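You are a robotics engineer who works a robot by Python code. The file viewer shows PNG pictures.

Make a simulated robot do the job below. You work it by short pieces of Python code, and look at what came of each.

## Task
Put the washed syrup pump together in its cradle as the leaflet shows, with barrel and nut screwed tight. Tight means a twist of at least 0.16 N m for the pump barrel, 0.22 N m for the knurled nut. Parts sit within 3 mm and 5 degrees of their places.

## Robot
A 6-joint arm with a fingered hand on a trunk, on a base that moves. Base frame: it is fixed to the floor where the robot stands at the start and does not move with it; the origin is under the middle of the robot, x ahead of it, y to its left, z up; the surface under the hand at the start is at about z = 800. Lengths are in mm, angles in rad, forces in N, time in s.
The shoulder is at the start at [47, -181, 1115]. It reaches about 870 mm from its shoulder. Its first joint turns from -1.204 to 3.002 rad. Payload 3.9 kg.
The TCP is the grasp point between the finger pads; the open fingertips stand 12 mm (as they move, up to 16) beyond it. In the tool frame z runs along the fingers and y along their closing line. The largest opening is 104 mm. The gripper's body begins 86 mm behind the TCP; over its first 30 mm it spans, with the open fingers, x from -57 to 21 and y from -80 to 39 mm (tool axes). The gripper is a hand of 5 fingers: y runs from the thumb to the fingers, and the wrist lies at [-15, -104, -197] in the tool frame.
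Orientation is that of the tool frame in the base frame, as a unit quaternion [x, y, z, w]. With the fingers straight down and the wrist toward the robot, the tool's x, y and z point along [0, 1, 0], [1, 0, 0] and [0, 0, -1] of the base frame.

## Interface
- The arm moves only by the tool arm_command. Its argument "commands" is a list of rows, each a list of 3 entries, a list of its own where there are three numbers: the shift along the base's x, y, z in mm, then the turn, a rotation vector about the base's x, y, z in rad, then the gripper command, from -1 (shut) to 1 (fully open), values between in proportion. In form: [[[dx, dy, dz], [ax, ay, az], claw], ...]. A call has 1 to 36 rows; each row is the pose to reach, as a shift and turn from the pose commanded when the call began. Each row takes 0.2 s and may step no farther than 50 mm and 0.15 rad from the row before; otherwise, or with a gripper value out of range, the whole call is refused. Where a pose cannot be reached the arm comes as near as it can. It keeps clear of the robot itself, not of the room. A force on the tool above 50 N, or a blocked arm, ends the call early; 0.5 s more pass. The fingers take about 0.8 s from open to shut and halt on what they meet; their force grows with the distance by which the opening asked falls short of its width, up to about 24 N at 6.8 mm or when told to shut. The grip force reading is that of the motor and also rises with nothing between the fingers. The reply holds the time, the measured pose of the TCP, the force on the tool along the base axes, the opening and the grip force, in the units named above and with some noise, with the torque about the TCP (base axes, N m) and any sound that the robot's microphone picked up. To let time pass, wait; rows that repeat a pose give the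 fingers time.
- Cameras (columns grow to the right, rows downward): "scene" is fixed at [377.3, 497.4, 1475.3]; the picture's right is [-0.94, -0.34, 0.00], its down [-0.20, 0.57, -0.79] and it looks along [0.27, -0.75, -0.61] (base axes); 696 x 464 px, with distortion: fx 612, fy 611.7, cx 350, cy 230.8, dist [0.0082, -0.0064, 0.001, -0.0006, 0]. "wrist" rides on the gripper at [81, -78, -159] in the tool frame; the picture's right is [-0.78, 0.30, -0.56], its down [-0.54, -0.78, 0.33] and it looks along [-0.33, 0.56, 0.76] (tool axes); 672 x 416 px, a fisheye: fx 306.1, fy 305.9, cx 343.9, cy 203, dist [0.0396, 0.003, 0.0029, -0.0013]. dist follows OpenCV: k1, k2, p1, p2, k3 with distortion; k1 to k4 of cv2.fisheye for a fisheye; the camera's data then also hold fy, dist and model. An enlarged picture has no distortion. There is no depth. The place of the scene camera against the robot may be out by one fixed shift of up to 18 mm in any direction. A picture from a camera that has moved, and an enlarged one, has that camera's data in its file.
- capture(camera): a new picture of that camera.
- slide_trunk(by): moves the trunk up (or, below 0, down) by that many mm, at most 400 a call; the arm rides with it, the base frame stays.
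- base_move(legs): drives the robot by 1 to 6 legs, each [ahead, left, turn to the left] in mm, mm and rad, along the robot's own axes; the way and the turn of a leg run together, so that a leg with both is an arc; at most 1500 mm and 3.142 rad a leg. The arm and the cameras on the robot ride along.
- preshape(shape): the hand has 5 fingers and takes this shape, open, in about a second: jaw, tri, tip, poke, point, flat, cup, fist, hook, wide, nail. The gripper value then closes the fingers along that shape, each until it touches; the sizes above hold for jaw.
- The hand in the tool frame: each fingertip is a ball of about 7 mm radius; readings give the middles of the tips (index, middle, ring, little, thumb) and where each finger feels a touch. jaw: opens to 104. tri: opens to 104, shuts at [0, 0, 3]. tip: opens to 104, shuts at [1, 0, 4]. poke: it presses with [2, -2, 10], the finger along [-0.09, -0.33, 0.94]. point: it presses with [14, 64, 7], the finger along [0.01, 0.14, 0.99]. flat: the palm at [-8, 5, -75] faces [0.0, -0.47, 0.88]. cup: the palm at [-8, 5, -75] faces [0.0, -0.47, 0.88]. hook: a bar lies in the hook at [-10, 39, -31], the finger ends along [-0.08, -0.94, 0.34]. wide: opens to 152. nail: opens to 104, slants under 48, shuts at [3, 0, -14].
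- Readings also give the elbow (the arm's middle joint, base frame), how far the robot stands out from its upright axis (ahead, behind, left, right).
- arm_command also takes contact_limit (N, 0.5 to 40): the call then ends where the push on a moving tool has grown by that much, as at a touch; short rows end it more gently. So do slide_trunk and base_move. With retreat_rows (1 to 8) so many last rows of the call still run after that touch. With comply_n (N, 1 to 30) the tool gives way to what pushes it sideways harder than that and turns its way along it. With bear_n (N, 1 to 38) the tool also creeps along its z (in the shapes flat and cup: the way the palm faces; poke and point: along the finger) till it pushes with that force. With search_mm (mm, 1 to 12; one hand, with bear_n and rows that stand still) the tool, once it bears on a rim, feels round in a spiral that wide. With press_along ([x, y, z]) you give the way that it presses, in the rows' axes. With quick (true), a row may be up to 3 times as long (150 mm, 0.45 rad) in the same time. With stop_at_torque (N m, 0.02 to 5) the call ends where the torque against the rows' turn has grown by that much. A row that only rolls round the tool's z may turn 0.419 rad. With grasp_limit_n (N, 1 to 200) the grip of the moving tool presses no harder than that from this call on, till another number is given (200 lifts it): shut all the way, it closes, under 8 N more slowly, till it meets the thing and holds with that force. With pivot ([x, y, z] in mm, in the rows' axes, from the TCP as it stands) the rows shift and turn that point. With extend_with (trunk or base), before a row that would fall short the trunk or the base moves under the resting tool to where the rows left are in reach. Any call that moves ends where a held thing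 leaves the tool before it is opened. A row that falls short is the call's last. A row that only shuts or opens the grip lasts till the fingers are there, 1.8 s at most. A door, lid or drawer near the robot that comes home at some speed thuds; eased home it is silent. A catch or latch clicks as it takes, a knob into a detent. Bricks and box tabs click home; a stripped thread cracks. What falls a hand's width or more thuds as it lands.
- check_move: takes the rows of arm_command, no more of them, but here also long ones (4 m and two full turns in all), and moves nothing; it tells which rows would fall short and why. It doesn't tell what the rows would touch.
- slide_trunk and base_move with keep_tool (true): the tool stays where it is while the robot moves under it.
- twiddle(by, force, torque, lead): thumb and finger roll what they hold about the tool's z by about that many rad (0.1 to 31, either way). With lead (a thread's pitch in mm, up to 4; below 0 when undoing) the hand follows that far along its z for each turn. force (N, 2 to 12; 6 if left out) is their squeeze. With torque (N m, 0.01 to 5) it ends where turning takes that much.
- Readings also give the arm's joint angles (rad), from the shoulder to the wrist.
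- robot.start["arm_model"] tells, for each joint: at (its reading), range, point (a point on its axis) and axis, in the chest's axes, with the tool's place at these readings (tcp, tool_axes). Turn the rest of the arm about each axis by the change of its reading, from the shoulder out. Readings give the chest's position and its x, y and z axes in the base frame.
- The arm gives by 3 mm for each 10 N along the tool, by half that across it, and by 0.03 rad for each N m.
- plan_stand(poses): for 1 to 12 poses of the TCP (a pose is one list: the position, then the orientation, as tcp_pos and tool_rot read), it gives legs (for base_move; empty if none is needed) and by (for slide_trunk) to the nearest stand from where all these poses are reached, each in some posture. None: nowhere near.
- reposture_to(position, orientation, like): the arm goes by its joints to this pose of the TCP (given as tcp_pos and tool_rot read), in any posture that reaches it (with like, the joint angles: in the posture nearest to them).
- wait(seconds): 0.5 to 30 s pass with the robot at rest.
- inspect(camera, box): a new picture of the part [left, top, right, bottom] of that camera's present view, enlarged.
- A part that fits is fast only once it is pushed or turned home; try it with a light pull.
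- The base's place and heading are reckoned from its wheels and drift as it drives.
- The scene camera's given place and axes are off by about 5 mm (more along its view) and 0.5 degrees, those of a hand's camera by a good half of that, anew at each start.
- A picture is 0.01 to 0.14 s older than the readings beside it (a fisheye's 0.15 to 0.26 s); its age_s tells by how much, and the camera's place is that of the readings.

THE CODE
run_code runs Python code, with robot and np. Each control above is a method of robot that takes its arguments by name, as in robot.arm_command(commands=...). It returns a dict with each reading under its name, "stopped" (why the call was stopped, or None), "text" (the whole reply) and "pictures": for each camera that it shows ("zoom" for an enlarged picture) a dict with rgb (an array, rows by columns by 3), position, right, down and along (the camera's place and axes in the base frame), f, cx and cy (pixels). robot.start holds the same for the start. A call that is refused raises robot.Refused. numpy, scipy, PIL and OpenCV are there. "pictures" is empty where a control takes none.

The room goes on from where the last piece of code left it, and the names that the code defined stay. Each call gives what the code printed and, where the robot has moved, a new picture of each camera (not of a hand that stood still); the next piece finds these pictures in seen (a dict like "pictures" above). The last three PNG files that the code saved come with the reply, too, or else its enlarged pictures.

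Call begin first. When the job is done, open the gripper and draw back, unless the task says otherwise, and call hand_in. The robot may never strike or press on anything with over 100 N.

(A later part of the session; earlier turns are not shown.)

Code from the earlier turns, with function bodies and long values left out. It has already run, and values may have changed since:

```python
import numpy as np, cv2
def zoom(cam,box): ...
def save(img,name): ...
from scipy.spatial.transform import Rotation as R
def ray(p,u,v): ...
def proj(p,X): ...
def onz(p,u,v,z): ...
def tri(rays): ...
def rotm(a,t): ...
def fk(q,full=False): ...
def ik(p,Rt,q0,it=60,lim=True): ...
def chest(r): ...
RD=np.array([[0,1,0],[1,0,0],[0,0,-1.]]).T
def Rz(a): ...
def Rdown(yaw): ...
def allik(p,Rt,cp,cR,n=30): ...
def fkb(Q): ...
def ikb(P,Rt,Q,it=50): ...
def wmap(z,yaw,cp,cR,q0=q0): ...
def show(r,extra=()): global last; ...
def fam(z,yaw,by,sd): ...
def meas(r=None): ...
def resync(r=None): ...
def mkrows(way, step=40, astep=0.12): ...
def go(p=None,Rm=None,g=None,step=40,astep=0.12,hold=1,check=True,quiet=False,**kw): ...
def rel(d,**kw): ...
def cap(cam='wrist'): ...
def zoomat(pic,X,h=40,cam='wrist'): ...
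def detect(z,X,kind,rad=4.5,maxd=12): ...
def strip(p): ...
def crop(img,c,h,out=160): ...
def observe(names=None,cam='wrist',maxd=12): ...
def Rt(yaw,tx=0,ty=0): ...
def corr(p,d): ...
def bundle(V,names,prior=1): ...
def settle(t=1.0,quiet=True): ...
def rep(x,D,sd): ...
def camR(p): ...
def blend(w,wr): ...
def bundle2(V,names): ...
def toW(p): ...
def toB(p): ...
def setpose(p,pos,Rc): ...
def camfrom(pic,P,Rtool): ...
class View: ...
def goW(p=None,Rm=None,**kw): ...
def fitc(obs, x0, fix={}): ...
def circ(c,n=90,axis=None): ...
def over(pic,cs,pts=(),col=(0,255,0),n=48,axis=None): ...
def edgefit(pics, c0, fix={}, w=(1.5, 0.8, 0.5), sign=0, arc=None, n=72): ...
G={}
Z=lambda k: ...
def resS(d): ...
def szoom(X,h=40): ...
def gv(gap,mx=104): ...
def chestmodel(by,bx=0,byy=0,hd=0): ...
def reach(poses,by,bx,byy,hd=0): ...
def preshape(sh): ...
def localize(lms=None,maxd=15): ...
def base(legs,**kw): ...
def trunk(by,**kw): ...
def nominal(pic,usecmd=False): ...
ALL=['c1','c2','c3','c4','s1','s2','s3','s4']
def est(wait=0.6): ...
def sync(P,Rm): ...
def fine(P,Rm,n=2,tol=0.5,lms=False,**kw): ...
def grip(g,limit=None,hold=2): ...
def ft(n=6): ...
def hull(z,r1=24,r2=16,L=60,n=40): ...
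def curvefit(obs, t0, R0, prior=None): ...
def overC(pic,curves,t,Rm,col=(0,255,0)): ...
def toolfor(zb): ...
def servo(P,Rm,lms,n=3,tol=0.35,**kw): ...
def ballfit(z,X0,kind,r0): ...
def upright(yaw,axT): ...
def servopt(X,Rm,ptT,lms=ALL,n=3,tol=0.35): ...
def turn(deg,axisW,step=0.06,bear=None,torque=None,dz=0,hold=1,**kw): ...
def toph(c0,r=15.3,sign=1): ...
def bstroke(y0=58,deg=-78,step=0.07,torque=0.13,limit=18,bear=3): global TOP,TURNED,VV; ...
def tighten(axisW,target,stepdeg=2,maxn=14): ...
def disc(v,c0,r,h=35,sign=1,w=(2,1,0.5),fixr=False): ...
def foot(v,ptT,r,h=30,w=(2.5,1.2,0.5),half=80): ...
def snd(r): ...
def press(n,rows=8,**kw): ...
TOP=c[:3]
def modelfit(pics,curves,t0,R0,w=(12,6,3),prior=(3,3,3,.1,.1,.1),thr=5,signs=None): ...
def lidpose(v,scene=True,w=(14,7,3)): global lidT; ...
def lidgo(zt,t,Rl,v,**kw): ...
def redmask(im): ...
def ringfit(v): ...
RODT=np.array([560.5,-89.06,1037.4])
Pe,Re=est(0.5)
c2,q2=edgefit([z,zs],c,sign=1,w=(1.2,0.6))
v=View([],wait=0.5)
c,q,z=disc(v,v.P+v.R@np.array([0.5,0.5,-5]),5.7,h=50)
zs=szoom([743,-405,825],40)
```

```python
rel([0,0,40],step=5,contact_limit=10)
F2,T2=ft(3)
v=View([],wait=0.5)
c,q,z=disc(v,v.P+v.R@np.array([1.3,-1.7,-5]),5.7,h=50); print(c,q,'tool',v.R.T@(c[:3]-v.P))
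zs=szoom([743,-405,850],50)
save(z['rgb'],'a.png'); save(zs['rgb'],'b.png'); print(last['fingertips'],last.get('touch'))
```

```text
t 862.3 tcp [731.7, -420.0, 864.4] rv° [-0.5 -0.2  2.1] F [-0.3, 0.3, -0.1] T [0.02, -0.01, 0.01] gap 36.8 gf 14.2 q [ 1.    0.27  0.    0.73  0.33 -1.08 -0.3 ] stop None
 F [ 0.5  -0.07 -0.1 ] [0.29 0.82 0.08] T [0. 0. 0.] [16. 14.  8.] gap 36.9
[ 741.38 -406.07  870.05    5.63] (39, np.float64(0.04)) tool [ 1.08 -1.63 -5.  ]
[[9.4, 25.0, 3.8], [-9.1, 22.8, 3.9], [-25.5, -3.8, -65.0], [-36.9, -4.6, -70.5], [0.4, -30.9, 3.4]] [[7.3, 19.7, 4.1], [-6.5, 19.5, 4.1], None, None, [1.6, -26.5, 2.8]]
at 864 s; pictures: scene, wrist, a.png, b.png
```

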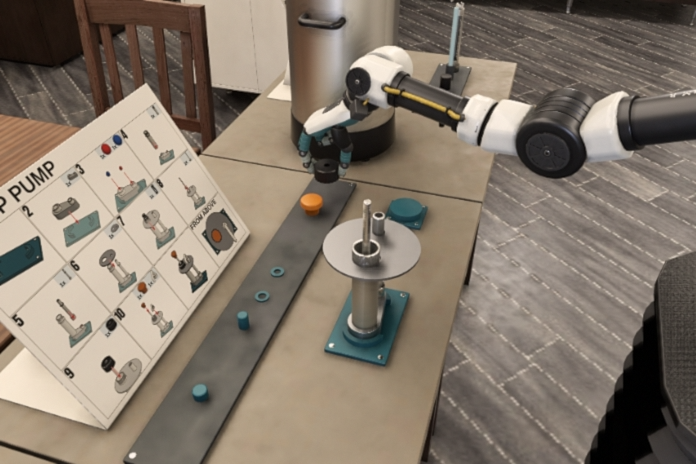

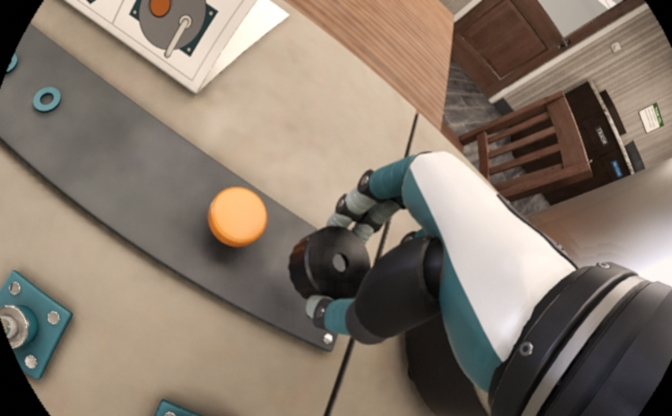

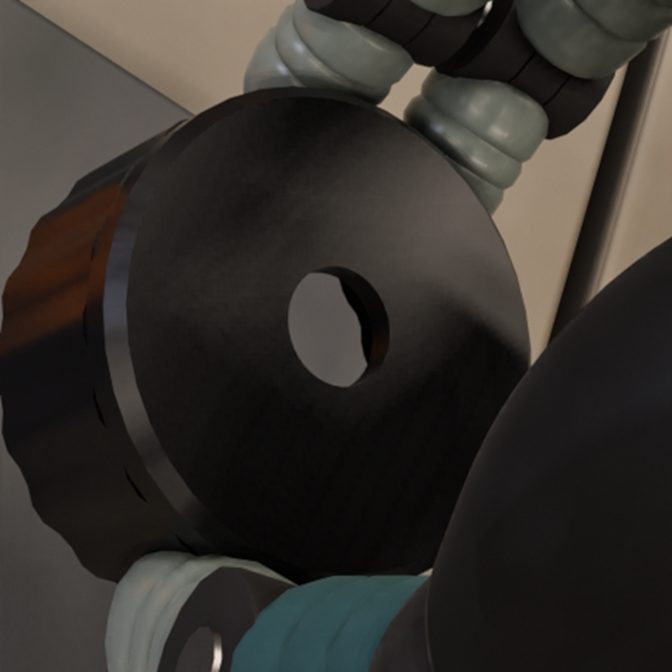

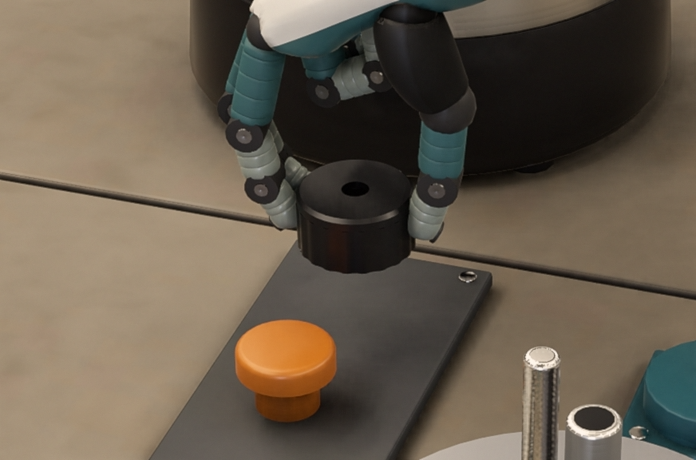

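```python
sync(v.P,v.R)
goW([700,-395,950],Rt(3),quiet=True,step=25)
goW([625,-380,1085],Rt(5),step=25)
for (bx,byy) in [(-15,130),(-15,190),(0,250)]:
    print(bx,byy)
    reach([([561,-89,1075],Rt(y)) for y in (30,)]+[([561,-89,966],Rt(y)) for y in (70,50,20,-20,-35,-50)],103,bx,byy)
```

```text
t 868.6 tcp [616.7, -390.4, 1084.2] rv° [-0.1 -0.4  3.8] F [-0.6, -0.4, 0.1] T [-0.03, 0.03, 0.0] gap 37.0 gf 14.3 q [ 0.9   0.42  0.    1.7   0.48 -1.89 -0.  ] stop None
-15 130
   [ 561  -89 1075] e 0.000 [ 0.91  0.15  0.    1.74  0.5  -1.99 -0.26] elbow [ 278. -100. 1037.] wrist [ 478. -154. 1272.]
   [561 -89 966] e 0.000 [ 0.85  0.23  0.    1.44  0.87 -1.93 -0.92] elbow [ 263. -127. 1026.] wrist [ 539. -192. 1163.]
   [561 -89 966] e 0.000 [ 0.75  0.21  0.    1.61  0.71 -1.83 -0.61] elbow [ 242. -121. 1000.] wrist [ 505. -179. 1163.]
   [561 -89 966] e 0.000 [ 0.66  0.09  0.    1.75  0.3  -1.74 -0.23] elbow [225. -81. 976.] wrist [ 468. -139. 1163.]
   [561 -89 966] e 0.000 [ 0.65 -0.14  0.    1.7  -0.34 -1.68  0.24] elbow [221.  -6. 975.] wrist [ 458.  -67. 1163.]
   [561 -89 966] e 0.000 [ 0.67 -0.2   0.    1.61 -0.55 -1.68  0.46] elbow [225.  13. 982.] wrist [ 467.  -41. 1163.]
   [561 -89 966] e 0.000 [ 0.71 -0.23  0.    1.51 -0.71 -1.71  0.7 ] elbow [232.  24. 992.] wrist [ 482.  -19. 1163.]
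-15 190
   [ 561  -89 1075] e 0.000 [ 0.9   0.33  0.    1.7   0.68 -1.94 -0.26] elbow [ 267. -100. 1046.] wrist [ 478. -154. 1272.]
   [561 -89 966] e 0.000 [ 0.88  0.36  0.    1.34  0.96 -1.92 -1.  ] elbow [ 260. -108. 1042.] wrist [ 539. -192. 1163.]
   [561 -89 966] e 0.000 [ 0.76  0.37  0.    1.54  0.86 -1.79 -0.66] elbow [ 236. -111. 1015.] wrist [ 505. -179. 1163.]
   [561 -89 966] e 0.000 [ 0.65  0.28  0.    1.72  0.49 -1.7  -0.21] elbow [217. -84. 984.] wrist [ 468. -139. 1163.]
   [561 -89 966] e 0.000 [ 0.65  0.05  0.    1.71 -0.16 -1.69  0.27] elbow [222.  -8. 972.] wrist [ 458.  -67. 1163.]
   [561 -89 966] e 0.000 [ 0.67 -0.02  0.    1.64 -0.38 -1.7   0.46] elbow [228.  16. 976.] wrist [ 467.  -41. 1163.]
   [561 -89 966] e 0.000 [ 0.71 -0.07  0.    1.54 -0.56 -1.73  0.68] elbow [237.  33. 985.] wrist [ 482.  -19. 1163.]
0 250
   [ 561  -89 1075] e 0.000 [ 0.87  0.53  0.    1.68  0.87 -1.88 -0.27] elbow [ 256.  -99. 1056.] wrist [ 478. -154. 1272.]
   [561 -89 966] e 0.000 [ 0.88  0.49  0.    1.28  1.07 -1.92 -1.07] elbow [ 262.  -88. 1054.] wrist [ 539. -192. 1163.]
   [561 -89 966] e 0.000 [ 0.74  0.53  0.    1.5   1.01 -1.75 -0.7 ] elbow [ 232.  -99. 1028.] wrist [ 505. -179. 1163.]
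   [561 -89 966] e 0.000 [ 0.61  0.49  0.    1.72  0.7  -1.63 -0.2 ] elbow [207. -86. 996.] wrist [ 468. -139. 1163.]
   [561 -89 966] e 0.000 [ 0.6   0.25  0.    1.75  0.05 -1.7   0.31] elbow [219. -14. 971.] wrist [ 458.  -67. 1163.]
   [561 -89 966] e 0.000 [ 0.63  0.16  0.    1.7  -0.19 -1.72  0.48] elbow [230.  15. 972.] wrist [ 467.  -41. 1163.]
   [561 -89 966] e 0.000 [ 0.67  0.09  0.    1.61 -0.39 -1.76  0.67] elbow [242.  37. 978.] wrist [ 482.  -19. 1163.]
at 869 s; pictures: scene, wrist
```

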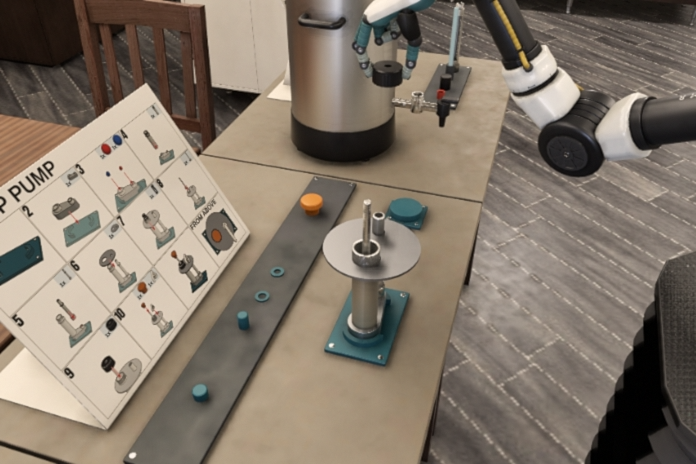

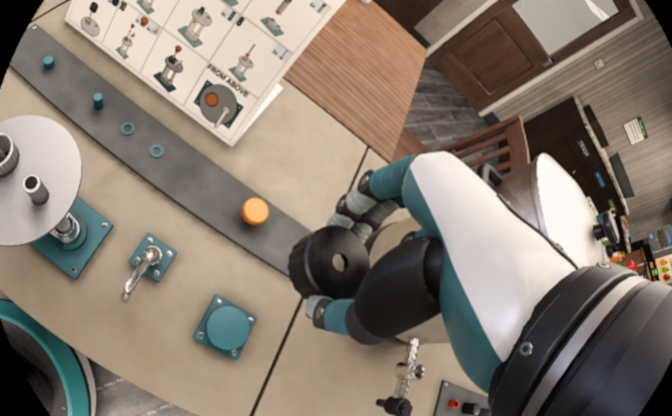

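```python
base([[-60,110,0],[-4,120,0]])
v=localize(ALL)
print(last['fingertips'],last.get('touch'))
```

```text
t 871.5 tcp [553.8, -161.0, 1085.1] rv° [ 0.  -0.3  3.5] F [-0.2, 0.2, -0.4] T [-0.01, 0.02, 0.0] gap 36.9 gf 14.0 q [ 0.9   0.42  0.    1.7   0.48 -1.89 -0.  ] stop None ('robot x, y, heading', [-11.5, 209.1, -0.027])
 localize with ['c3', 's4']
 shift [-0.1   0.54 -0.19] turn° 0.19 res [ 0.02  0.01 -0.02 -0.  ] BT 1.02 [3.66 0.91 0.  ]
[[8.0, 24.0, 4.1], [-8.7, 22.6, 3.5], [-25.5, -3.8, -65.0], [-36.9, -4.6, -70.5], [0.8, -30.4, 2.3]] [[8.4, 19.9, 4.0], [-6.8, 18.5, 4.2], None, None, [0.9, -26.2, 2.9]]
at 873 s; pictures: scene, wrist, 2263_zoom.png, 2264_zoom.png, 2265_zoom.png
```

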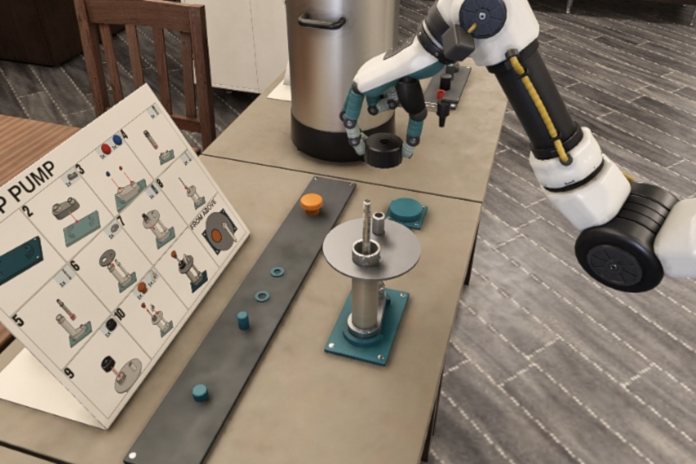

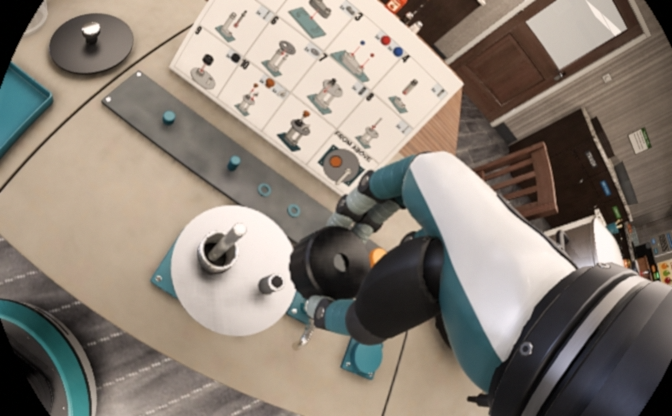

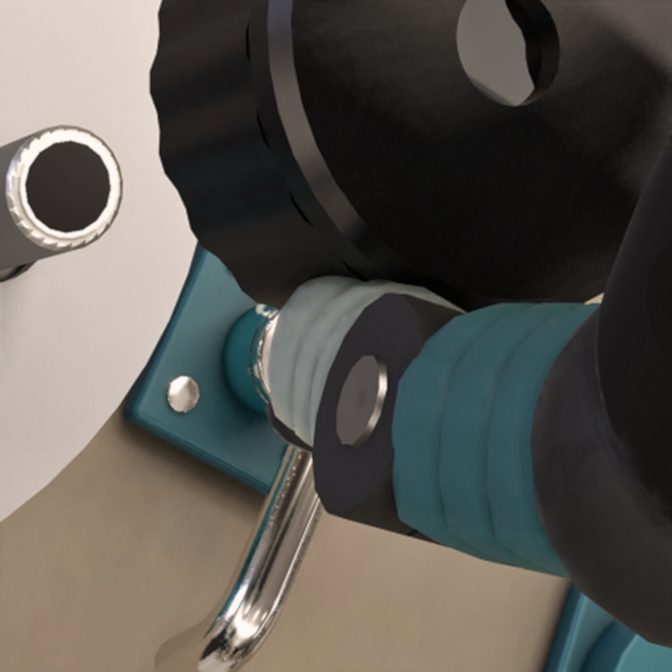

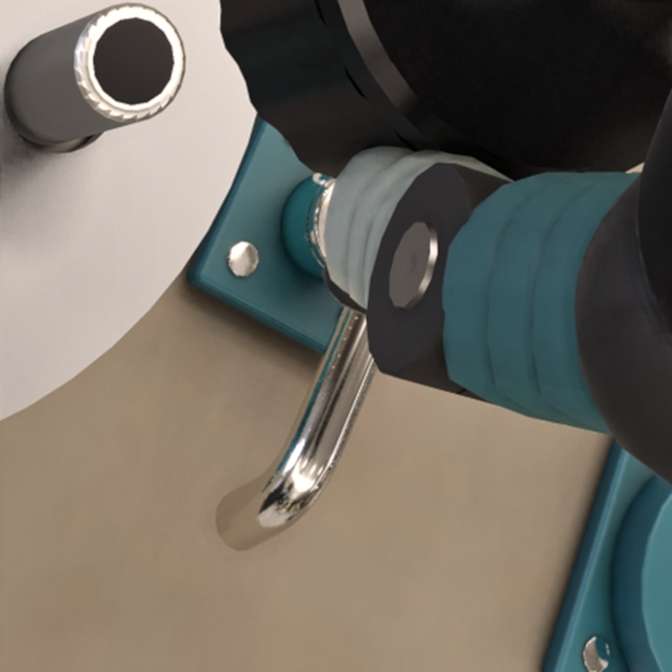

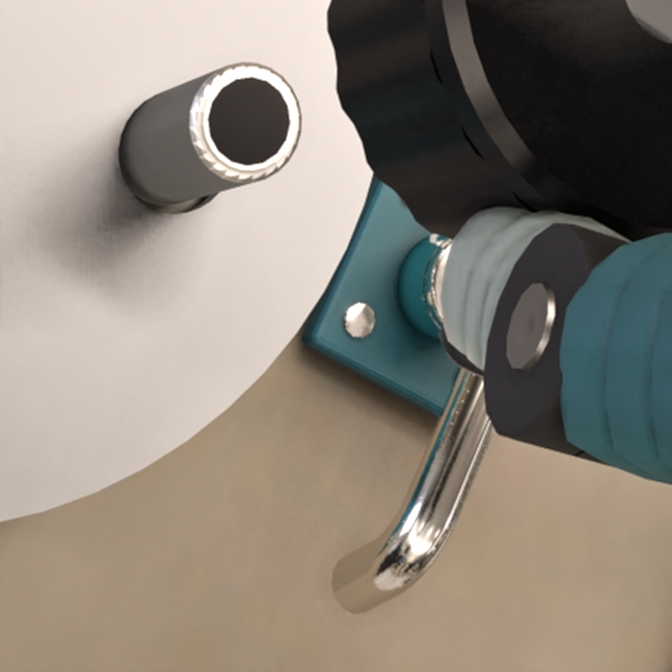

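```python
Pe,Re=est(0.5); sync(Pe,Re)
ptN=np.array([1.1,-1.7,-5.])
Rm=Rt(10)
goW(np.array([RODT[0],RODT[1],1075])-Rm@ptN,Rm,step=15)
v=View(ALL,wait=0.8)
H=v.P+v.R@ptN
zw=v.zoom(H+[0,0,-10],55); zs=szoom(H+[0,0,-15],32)
c,q=edgefit([zw,zs],[*H,5.7],w=(1.5,0.8,0.5)); print(c,q,'tool',v.R.T@(c[:3]-v.P))
cs=[c,[*c[:3],22.5],[c[0],c[1],c[2]-1.5,24],[c[0],c[1],c[2]-25,24],[*RODT,3.3]]
save(over(zw,cs),'a.png'); save(over(zs,cs),'b.png')
```

```text
t 876.2 tcp [554.9, -99.5, 1070.6] rv° [0.  0.  8.9] F [0.4, 0.3, 0.0] T [0.01, 0.01, -0.02] gap 36.9 gf 14.3 q [ 0.88  0.27  0.    1.75  0.4  -1.93 -0.05] stop None
 view ['c3', 'c4'] shift [ 0.23  0.36 -0.22] res 0.15 P [ 560.57  -88.57 1069.52]
[ 559.23  -88.34 1072.96    5.8 ] (84, np.float64(0.03)) tool [ 0.46 -1.28 -3.44]
at 877 s; pictures: scene, wrist, a.png, b.png
```

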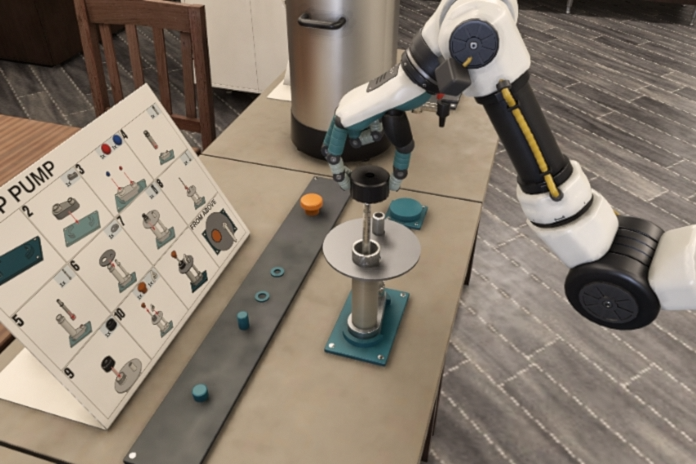

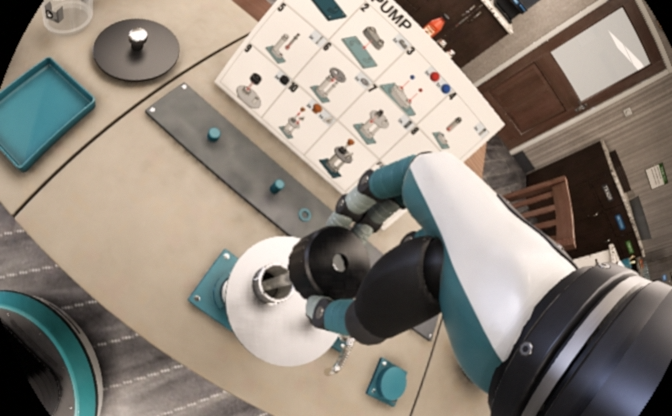

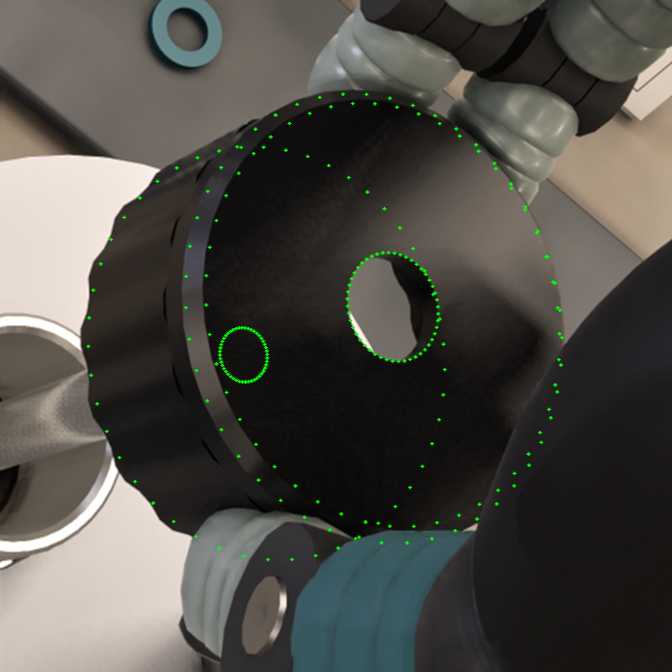

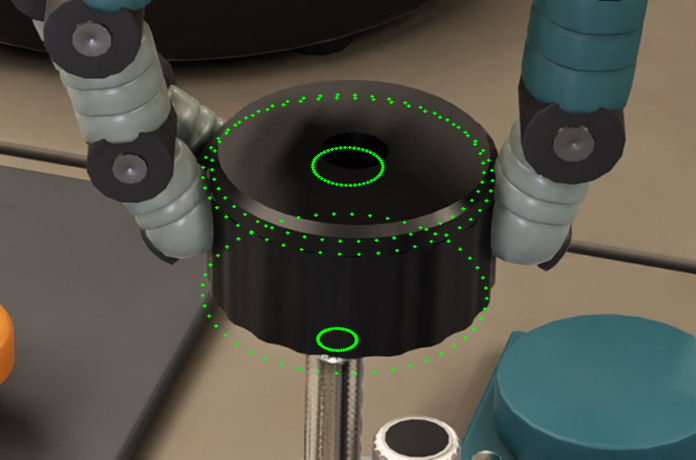

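```python
X,e=tri([ray(zw,393,307),ray(zs,353,151)]); print(X,e)
c,q=edgefit([zw,zs],[*X,5.6],w=(0.6,0.4)); print(c,q,'tool',v.R.T@(c[:3]-v.P))
c2,q2=edgefit([zw,zs],[*c[:3],22.1],w=(0.7,0.4)); print(c2,q2)
cs=[c,[*c[:3],22.1],[c[0],c[1],c[2]-1.5,23.5],[c[0],c[1],c[2]-24.5,23.5],[*RODT,3.3]]
save(over(zw,cs),'a.png'); save(over(zs,cs),'b.png')
```

```text
[ 557.5   -86.9  1076.75] [0.4, 0.4]
[ 556.85  -86.5  1077.27    5.63] (95, np.float64(0.05)) tool [ 2.69 -3.3  -7.75]
[ 556.77  -86.48 1077.5    22.26] (84, np.float64(0.08))
at 877 s; pictures: a.png, b.png
```

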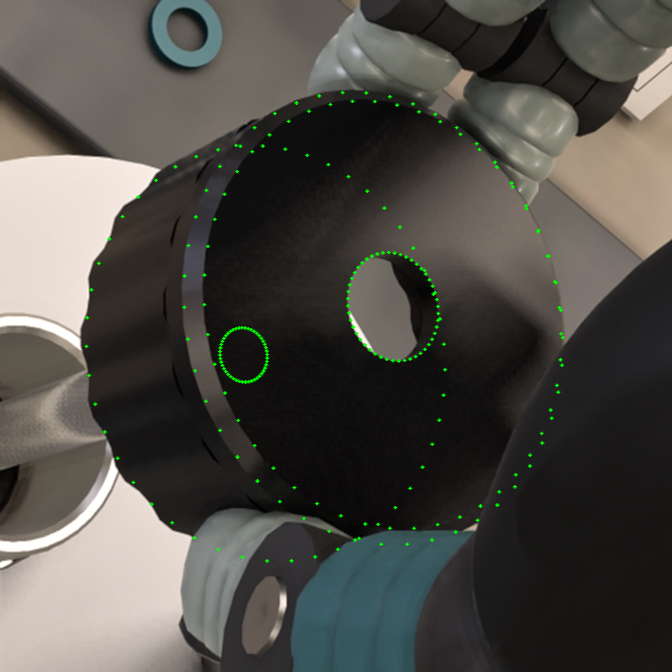

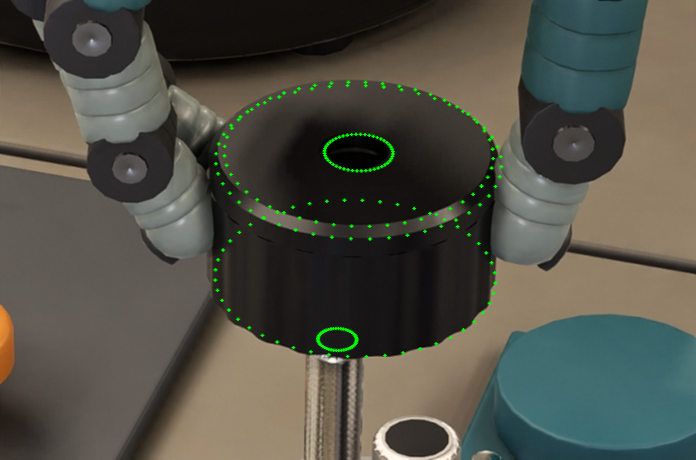

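```python
ptN=v.R.T@(c[:3]+[0.3,0,0]-v.P); print(ptN)
v=servopt([RODT[0],RODT[1],1072],Rt(10),ptN)
F0,T0=ft(3)
rel([0,0,-27],step=2,contact_limit=2.5)
v=View(ALL,wait=0.8); H=v.P+v.R@ptN; print('hole',H)
zw=v.zoom(H+[0,0,-3],22); zs=szoom(H+[0,0,-15],32)
cs=[[*H,5.63],[*RODT,3.3]]
save(over(zw,cs),'a.png'); save(over(zs,cs),'b.png')
```

```text
[ 2.64 -3.01 -7.75]
 servo ['c3', 'c4'] pt at [ 561.13  -88.45 1072.88] err [-0.63 -0.61 -0.88] [-0.06 -0.11 -0.19] iter 3
 F [ 0.17  0.   -0.13] [0.68 0.45 0.53] T [ -7. -10.   7.] [ 5. 16.  5.] gap 37.1
t 886.9 tcp [559.4, -103.1, 1038.1] rv° [0.  0.  8.9] F [0.3, 0.0, -0.5] T [0.01, -0.02, -0.02] gap 37.1 gf 13.8 q [ 0.81  0.28  0.    1.74  0.4  -1.85 -0.07] stop None
 view ['c3', 'c4'] shift [ 1.07  0.5  -0.13] res 0.16 P [ 565.45  -91.39 1037.42]
hole [ 562.04  -89.32 1045.18]
at 888 s; pictures: scene, wrist, a.png, b.png
```

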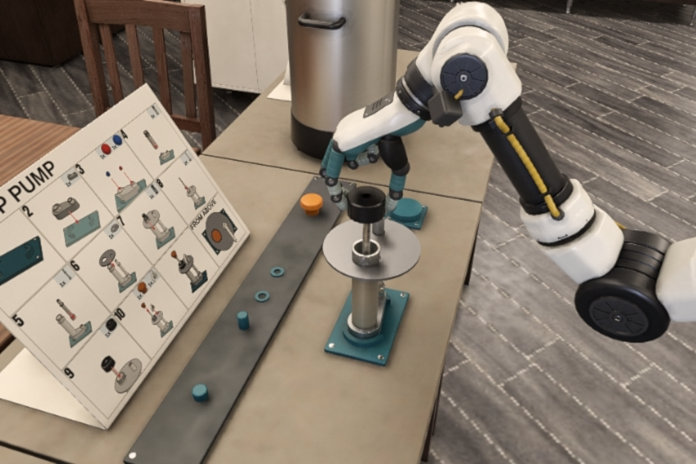

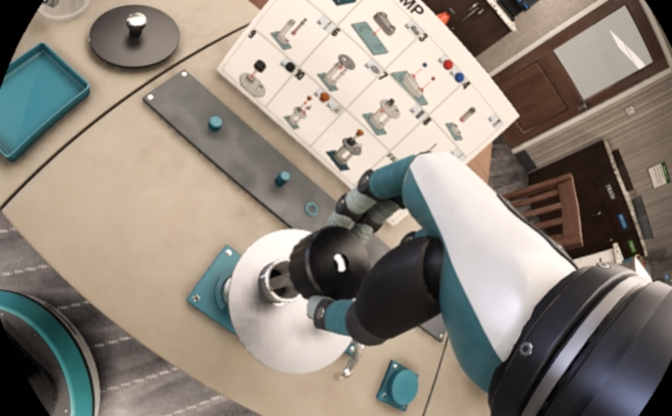

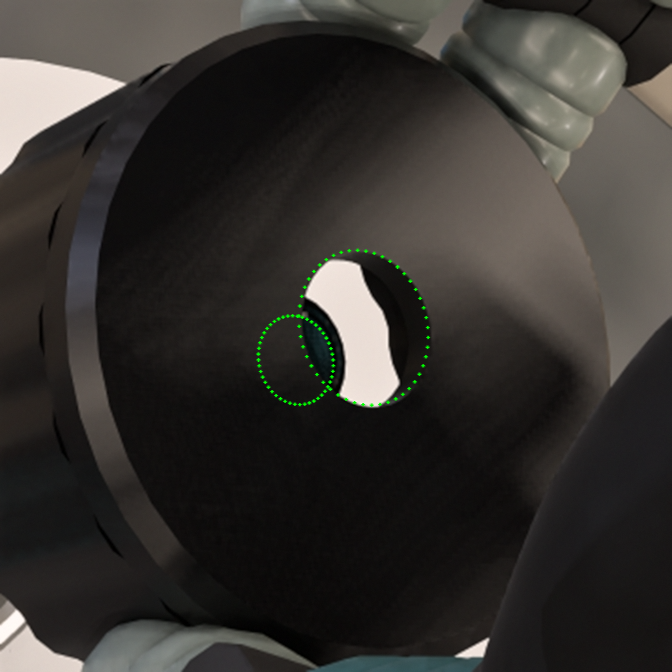

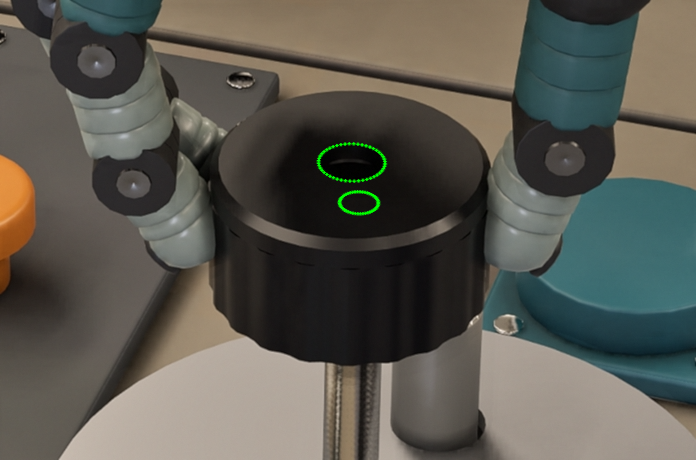

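```python
sync(v.P,v.R)
goW(v.P+[-1.3,0.2,-1],v.R,quiet=True)
v=View(ALL,wait=0.8); H=v.P+v.R@ptN; print('hole',H)
e=RODT-H; e[2]=0
if np.abs(e).max()>0.7: rel(e*0.8,quiet=True)
rel([0,0,-14],step=0.8,contact_limit=2.0)
ft(3)
v=View(ALL,wait=0.5); H=v.P+v.R@ptN; print('hole',H)
zw=v.zoom(H+[0,0,0],22); zs=szoom(H+[0,0,-15],32)
cs=[[*H,5.63],[*RODT,3.3]]
save(over(zw,cs),'a.png'); save(over(zs,cs),'b.png')
```

```text
view ['c3', 'c4'] shift [ 0.93  0.55 -0.03] res 0.13 P [ 563.48  -91.48 1035.65]
hole [ 560.07  -89.41 1043.4 ]
t 893.0 tcp [556.9, -101.8, 1024.0] rv° [0.  0.  8.9] F [0.5, 0.1, 0.1] T [-0.02, -0.01, 0.02] gap 37.1 gf 14.1 q [ 0.77  0.28  0.    1.75  0.4  -1.82 -0.07] stop None
 F [ 0.1  -0.17 -0.33] [0.14 0.71 0.48] T [-7. 20. 10.] [12. 14. 16.] gap 37.1
 view ['c3', 'c4'] shift [ 0.35 -0.16 -0.47] res 0.23 P [ 563.08  -90.45 1023.44]
hole [ 559.65  -88.39 1031.18]
at 895 s; pictures: scene, wrist, a.png, b.png
```

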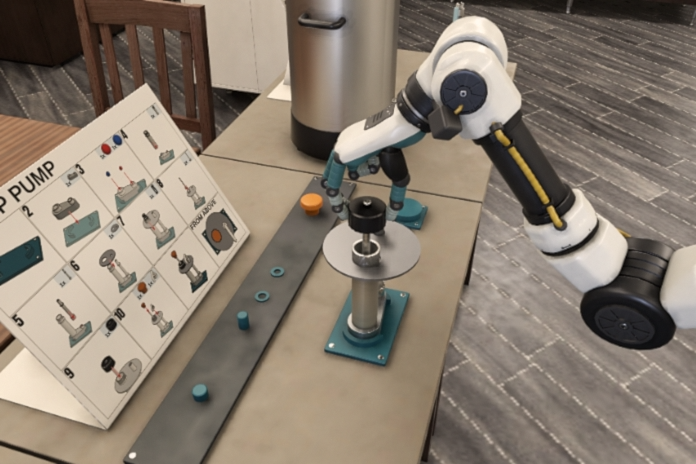

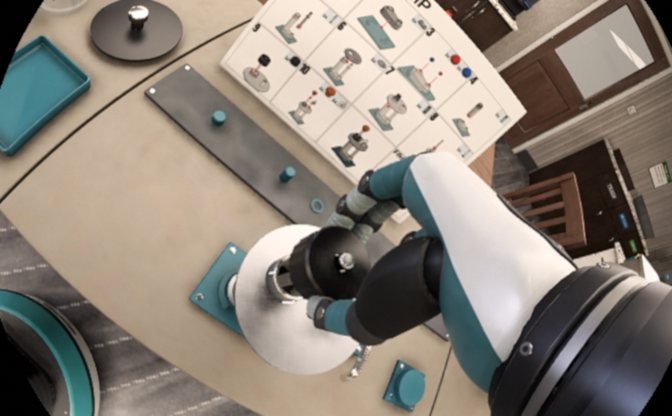

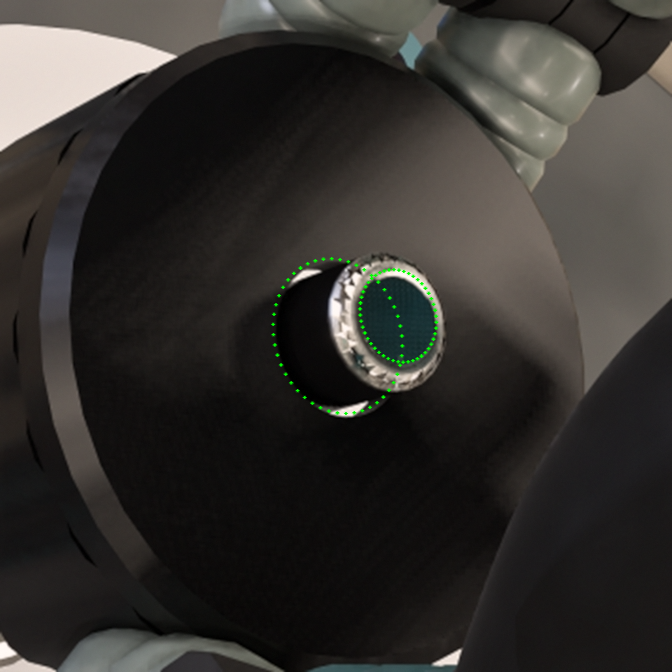

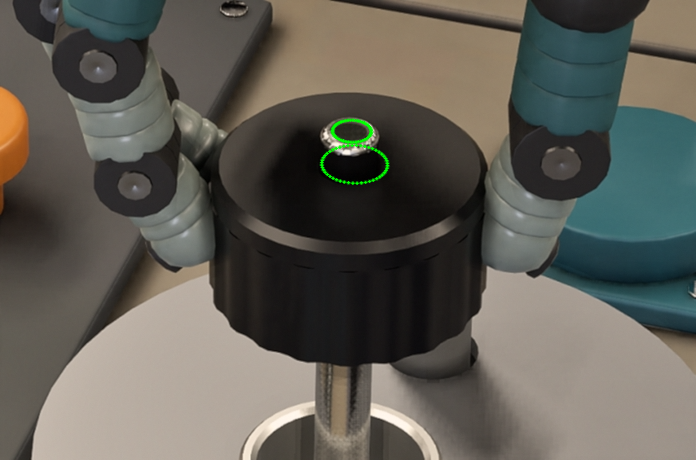

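```python
VV=v
c,q=toph(TOP); print('barrel top',c,q)
sync(v.P,v.R)
goW(v.P+[0.9,-0.6,-34],v.R,step=2.5,contact_limit=2.5)
ft(3)
v=View(ALL,wait=0.5); H=v.P+v.R@ptN; print('hole',H)
zw=v.zoom(H+[0,0,-15],60); zs=szoom(H+[0,0,-20],36)
cs=[[*H,5.63],[*H,22.2],[H[0],H[1],H[2]-24.5,23.5],[*TOP,18]]
save(over(zw,cs),'a.png'); save(over(zs,cs),'b.png')
```

```text
barrel top [561.03 -89.54 963.71  15.3 ] (100, np.float64(0.17))
t 898.2 tcp [559.0, -102.7, 989.2] rv° [ 0.1 -0.1  8.9] F [-0.9, -0.2, 0.2] T [0.01, 0.0, 0.0] gap 37.1 gf 13.7 q [ 0.7   0.28  0.    1.74  0.39 -1.74 -0.08] stop None
 F [-0.1  -0.17 -0.63] [0.22 0.17 0.63] T [ -3. -10.  10.] [24.  8.  8.] gap 37.1
 view ['c3', 'c4'] shift [ 0.25  0.34 -0.34] res 0.25 P [564.08 -91.18 988.56]
hole [560.66 -89.12 996.31]
at 900 s; pictures: scene, wrist, a.png, b.png
```

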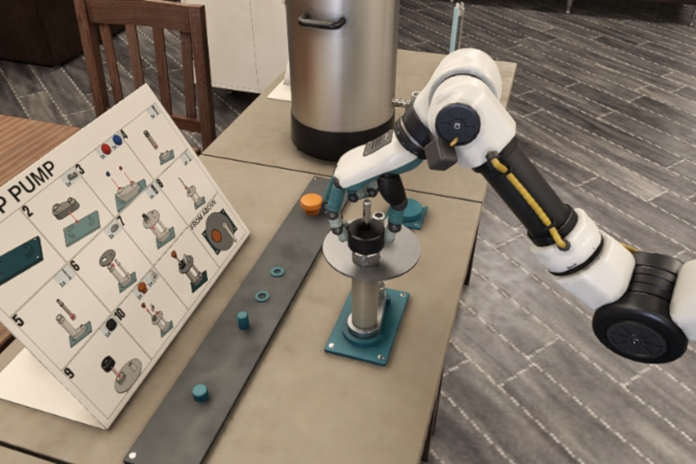

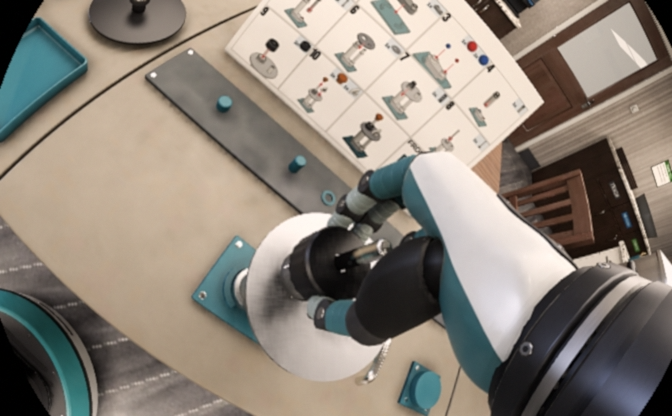

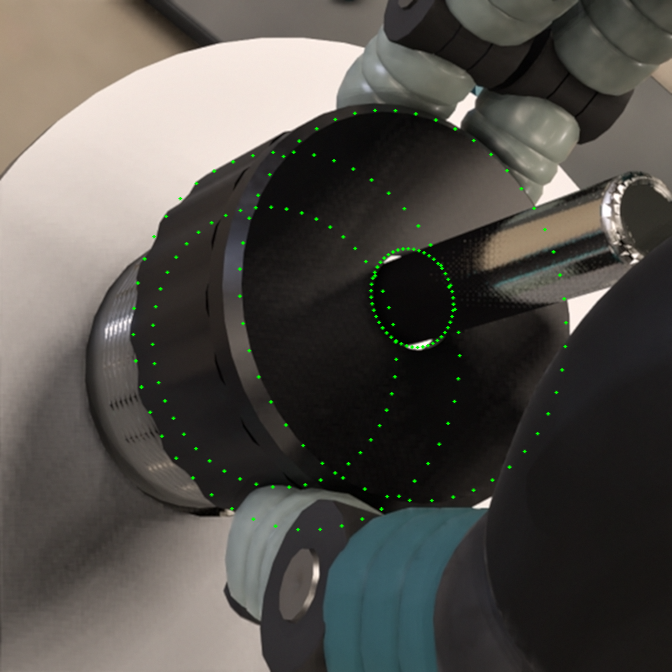

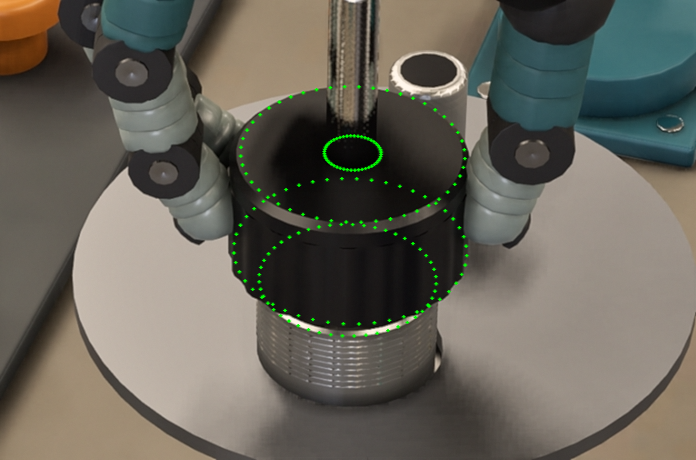

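```python
sync(v.P,v.R)
r=goW(v.P+[0.4,-0.4,-24],v.R,step=0.8,contact_limit=2.5); print(snd(r))
ft(3)
v=View(ALL,wait=0.5); H=v.P+v.R@ptN; print('hole',H)
zw=v.zoom(H+[0,0,-15],60); zs=szoom(H+[0,0,-15],36)
cs=[[*H,5.63],[*H,22.2],[H[0],H[1],H[2]-24.5,23.5]]
save(over(zw,cs),'a.png'); save(over(zs,cs),'b.png')
```

```text
t 906.6 tcp [559.7, -102.1, 968.7] rv° [ 0.1 -0.1  8.9] F [-1.8, 0.0, -0.7] T [-0.03, -0.01, 0.03] gap 37.4 gf 13.9 q [ 0.67  0.27  0.    1.72  0.38 -1.69 -0.09] stop stopped in row 29: the force on the tool changed by as much as was asked; the commanded pose now lies on the row's line, as far along as the tool got
['touch: [[8.6, 19.8, 3.6], [-6.6, 19.0, 4.0], -, -, [1.4, -25.8, 3.7]]', "stopped in row 29: the force on the tool changed by as much as was asked; the commanded pose now lies on the row's line, as far along as the tool got"]
 F [-1.4   1.07 -0.07] [0.29 0.29 0.61] T [  7.  20. -20.] [ 9. 16. 22.] gap 37.4
 view ['c3', 'c4'] shift [ 0.49  0.53 -0.19] res 0.15 P [565.37 -91.12 968.05]
hole [561.95 -89.06 975.81]
at 909 s; pictures: scene, wrist, a.png, b.png
```

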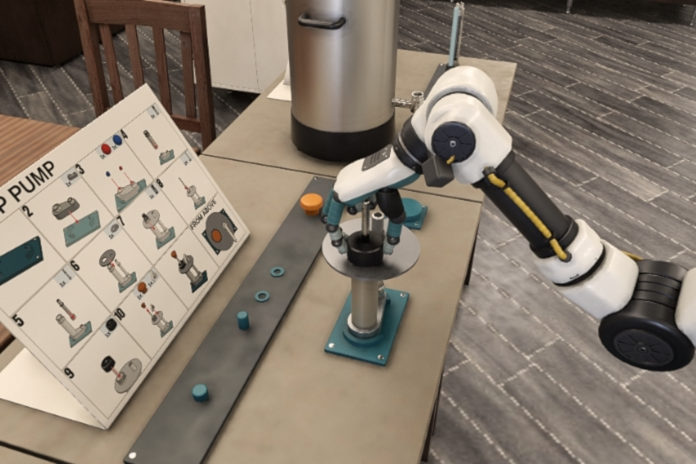

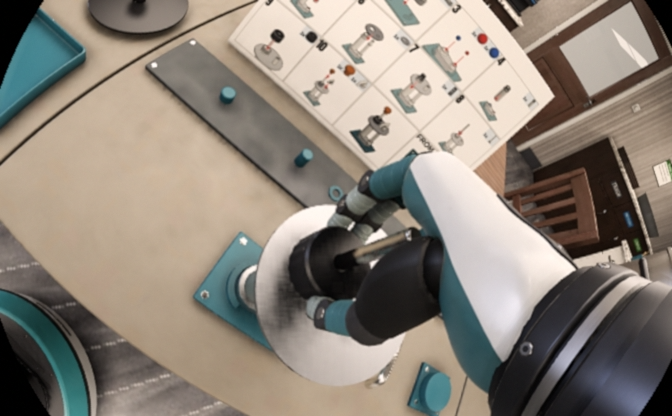

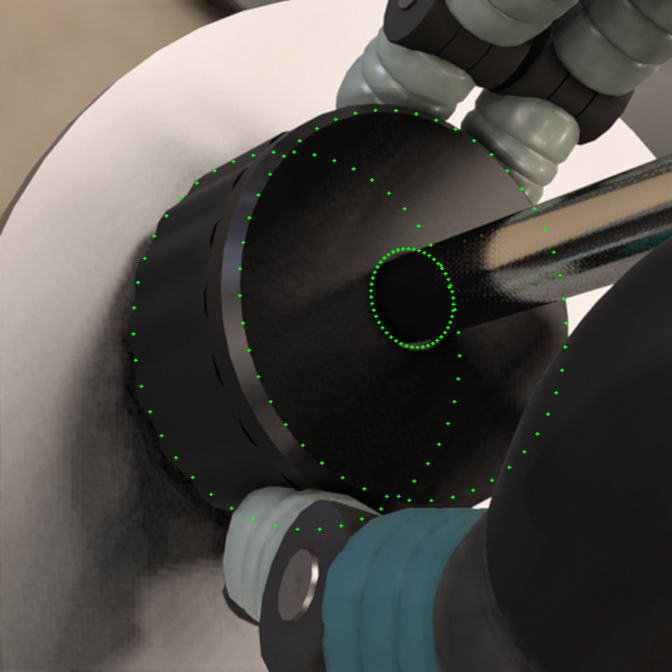

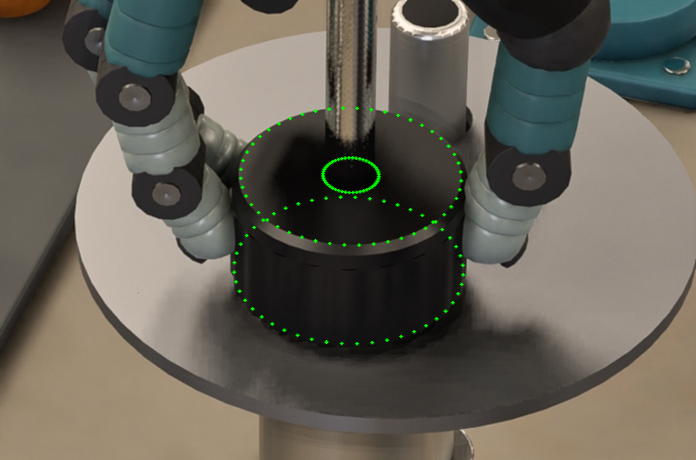

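```python
resync()
rel([-0.8,0.4,0],quiet=True)
ft(3)
press(3,rows=6)
ft(3)
v=View(ALL,wait=0.5); H=v.P+v.R@ptN; print('hole',H)
zw=v.zoom(H+[0,0,-15],60); zs=szoom(H+[0,0,-15],36)
c2,q2=edgefit([zw,zs],[*H,22.2],w=(0.8,0.4),fix={3:22.2}); print(c2,q2)
cs=[[*H,5.63],[*H,22.2],[H[0],H[1],H[2]-24.5,23.5]]
save(over(zw,cs),'a.png'); save(over(zs,cs),'b.png')
```

```text
F [-1.23  2.3  -1.  ] [0.7  0.67 0.36] T [ 17. -33.   7.] [ 5. 17. 12.] gap 37.4
t 912.2 tcp [558.4, -102.1, 966.4] rv° [ 0.  -0.2  8.9] F [-1.7, 1.9, 1.9] T [0.0, -0.01, 0.01] gap 37.4 gf 14.0 q [ 0.66  0.27  0.    1.72  0.39 -1.69 -0.09] stop None
   ['mean force: [-1.15, 1.88, 2.63]', 'touch: [[7.3, 19.6, 4.2], [-7.1, 18.1, 4.5], -, -, [1.2, -26.3, 3.6]]']
 F [-1.23  1.8   2.33] [0.41 0.49 0.45] T [ 33. -20.  -7.] [21. 22. 12.] gap 37.4
 view ['c3', 'c4'] shift [ 0.87 -0.44  0.36] res 0.08 P [564.82 -91.51 966.86]
hole [561.4  -89.46 974.62]
[561.01 -89.38 975.36  22.2 ] (101, np.float64(0.12))
at 914 s; pictures: scene, wrist, a.png, b.png
```

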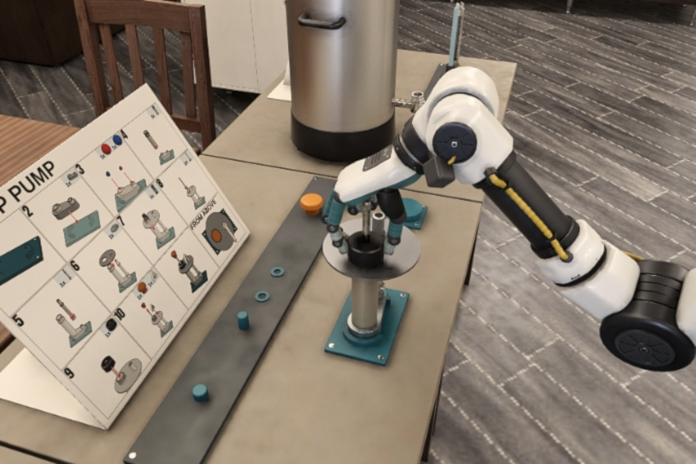

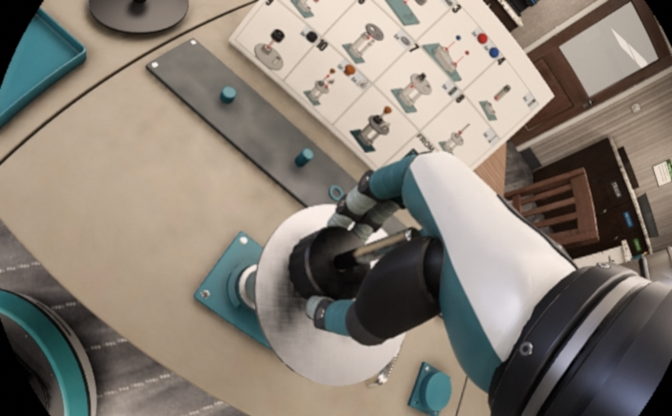

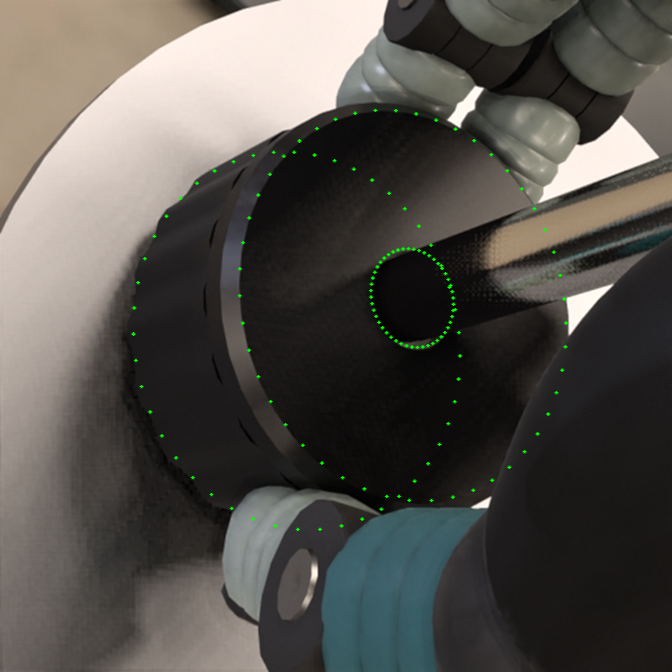

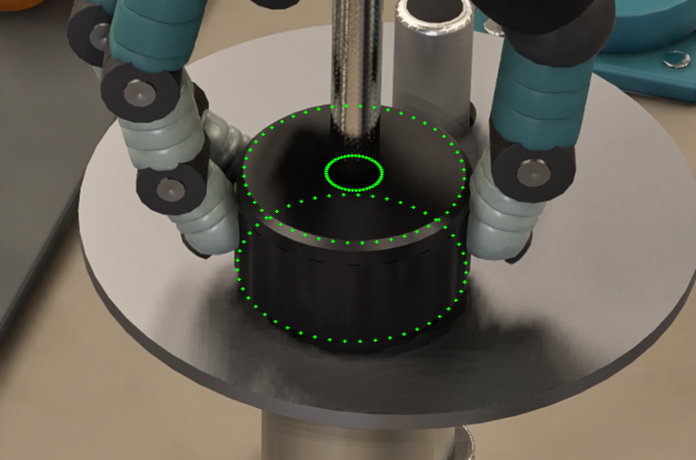

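```python
NT=np.array([561.0,-89.45,975.3]); NTURN=0
def yawnow(r=None): return np.degrees(R.from_matrix(meas(r)[1]@RD.T).as_rotvec()[2])
rel([-0.3,0.6,0],quiet=True)
ya=yawnow()
r=turn(-42,NT,step=0.05,bear=3,torque=0.13); NTURN+=ya-yawnow(r); print(NTURN,snd(r))
ft(3)
v=View(ALL,wait=0.5); H=v.P+v.R@ptN; print('hole',H)
zw=v.zoom(H+[0,0,-15],60); zs=szoom(H+[0,0,-15],50)
c2,q2=edgefit([zw,zs],[*NT,22.2],w=(0.8,0.4),fix={3:22.2}); print(c2,q2)
cs=[c2]
save(over(zw,cs),'a.png'); save(over(zs,cs),'b.png')
```

```text
t 918.1 tcp [557.5, -103.0, 968.5] rv° [  0.1  -0.2 -32.9] F [-0.2, -3.4, 2.8] T [0.01, 0.04, 0.06] gap 36.3 gf 13.7 q [ 0.68  0.04  0.    1.65 -0.28 -1.71  0.41] stop None
41.79219874899978 ['touch: [[8.1, 20.4, 3.9], [-7.8, 19.0, 4.2], -, -, [0.6, -25.1, 3.6]]']
 F [-0.33 -2.63  2.73] [0.21 0.19 0.21] T [17. 40. 37.] [ 9. 14. 17.] gap 36.3
 view ['c3', 'c4'] shift [-0.15  0.52 -0.24] res 0.19 P [562.38 -92.87 967.36]
hole [561.22 -89.06 975.11]
[561.08 -88.77 975.51  22.2 ] (99, np.float64(0.08))
at 920 s; pictures: scene, wrist, a.png, b.png
```

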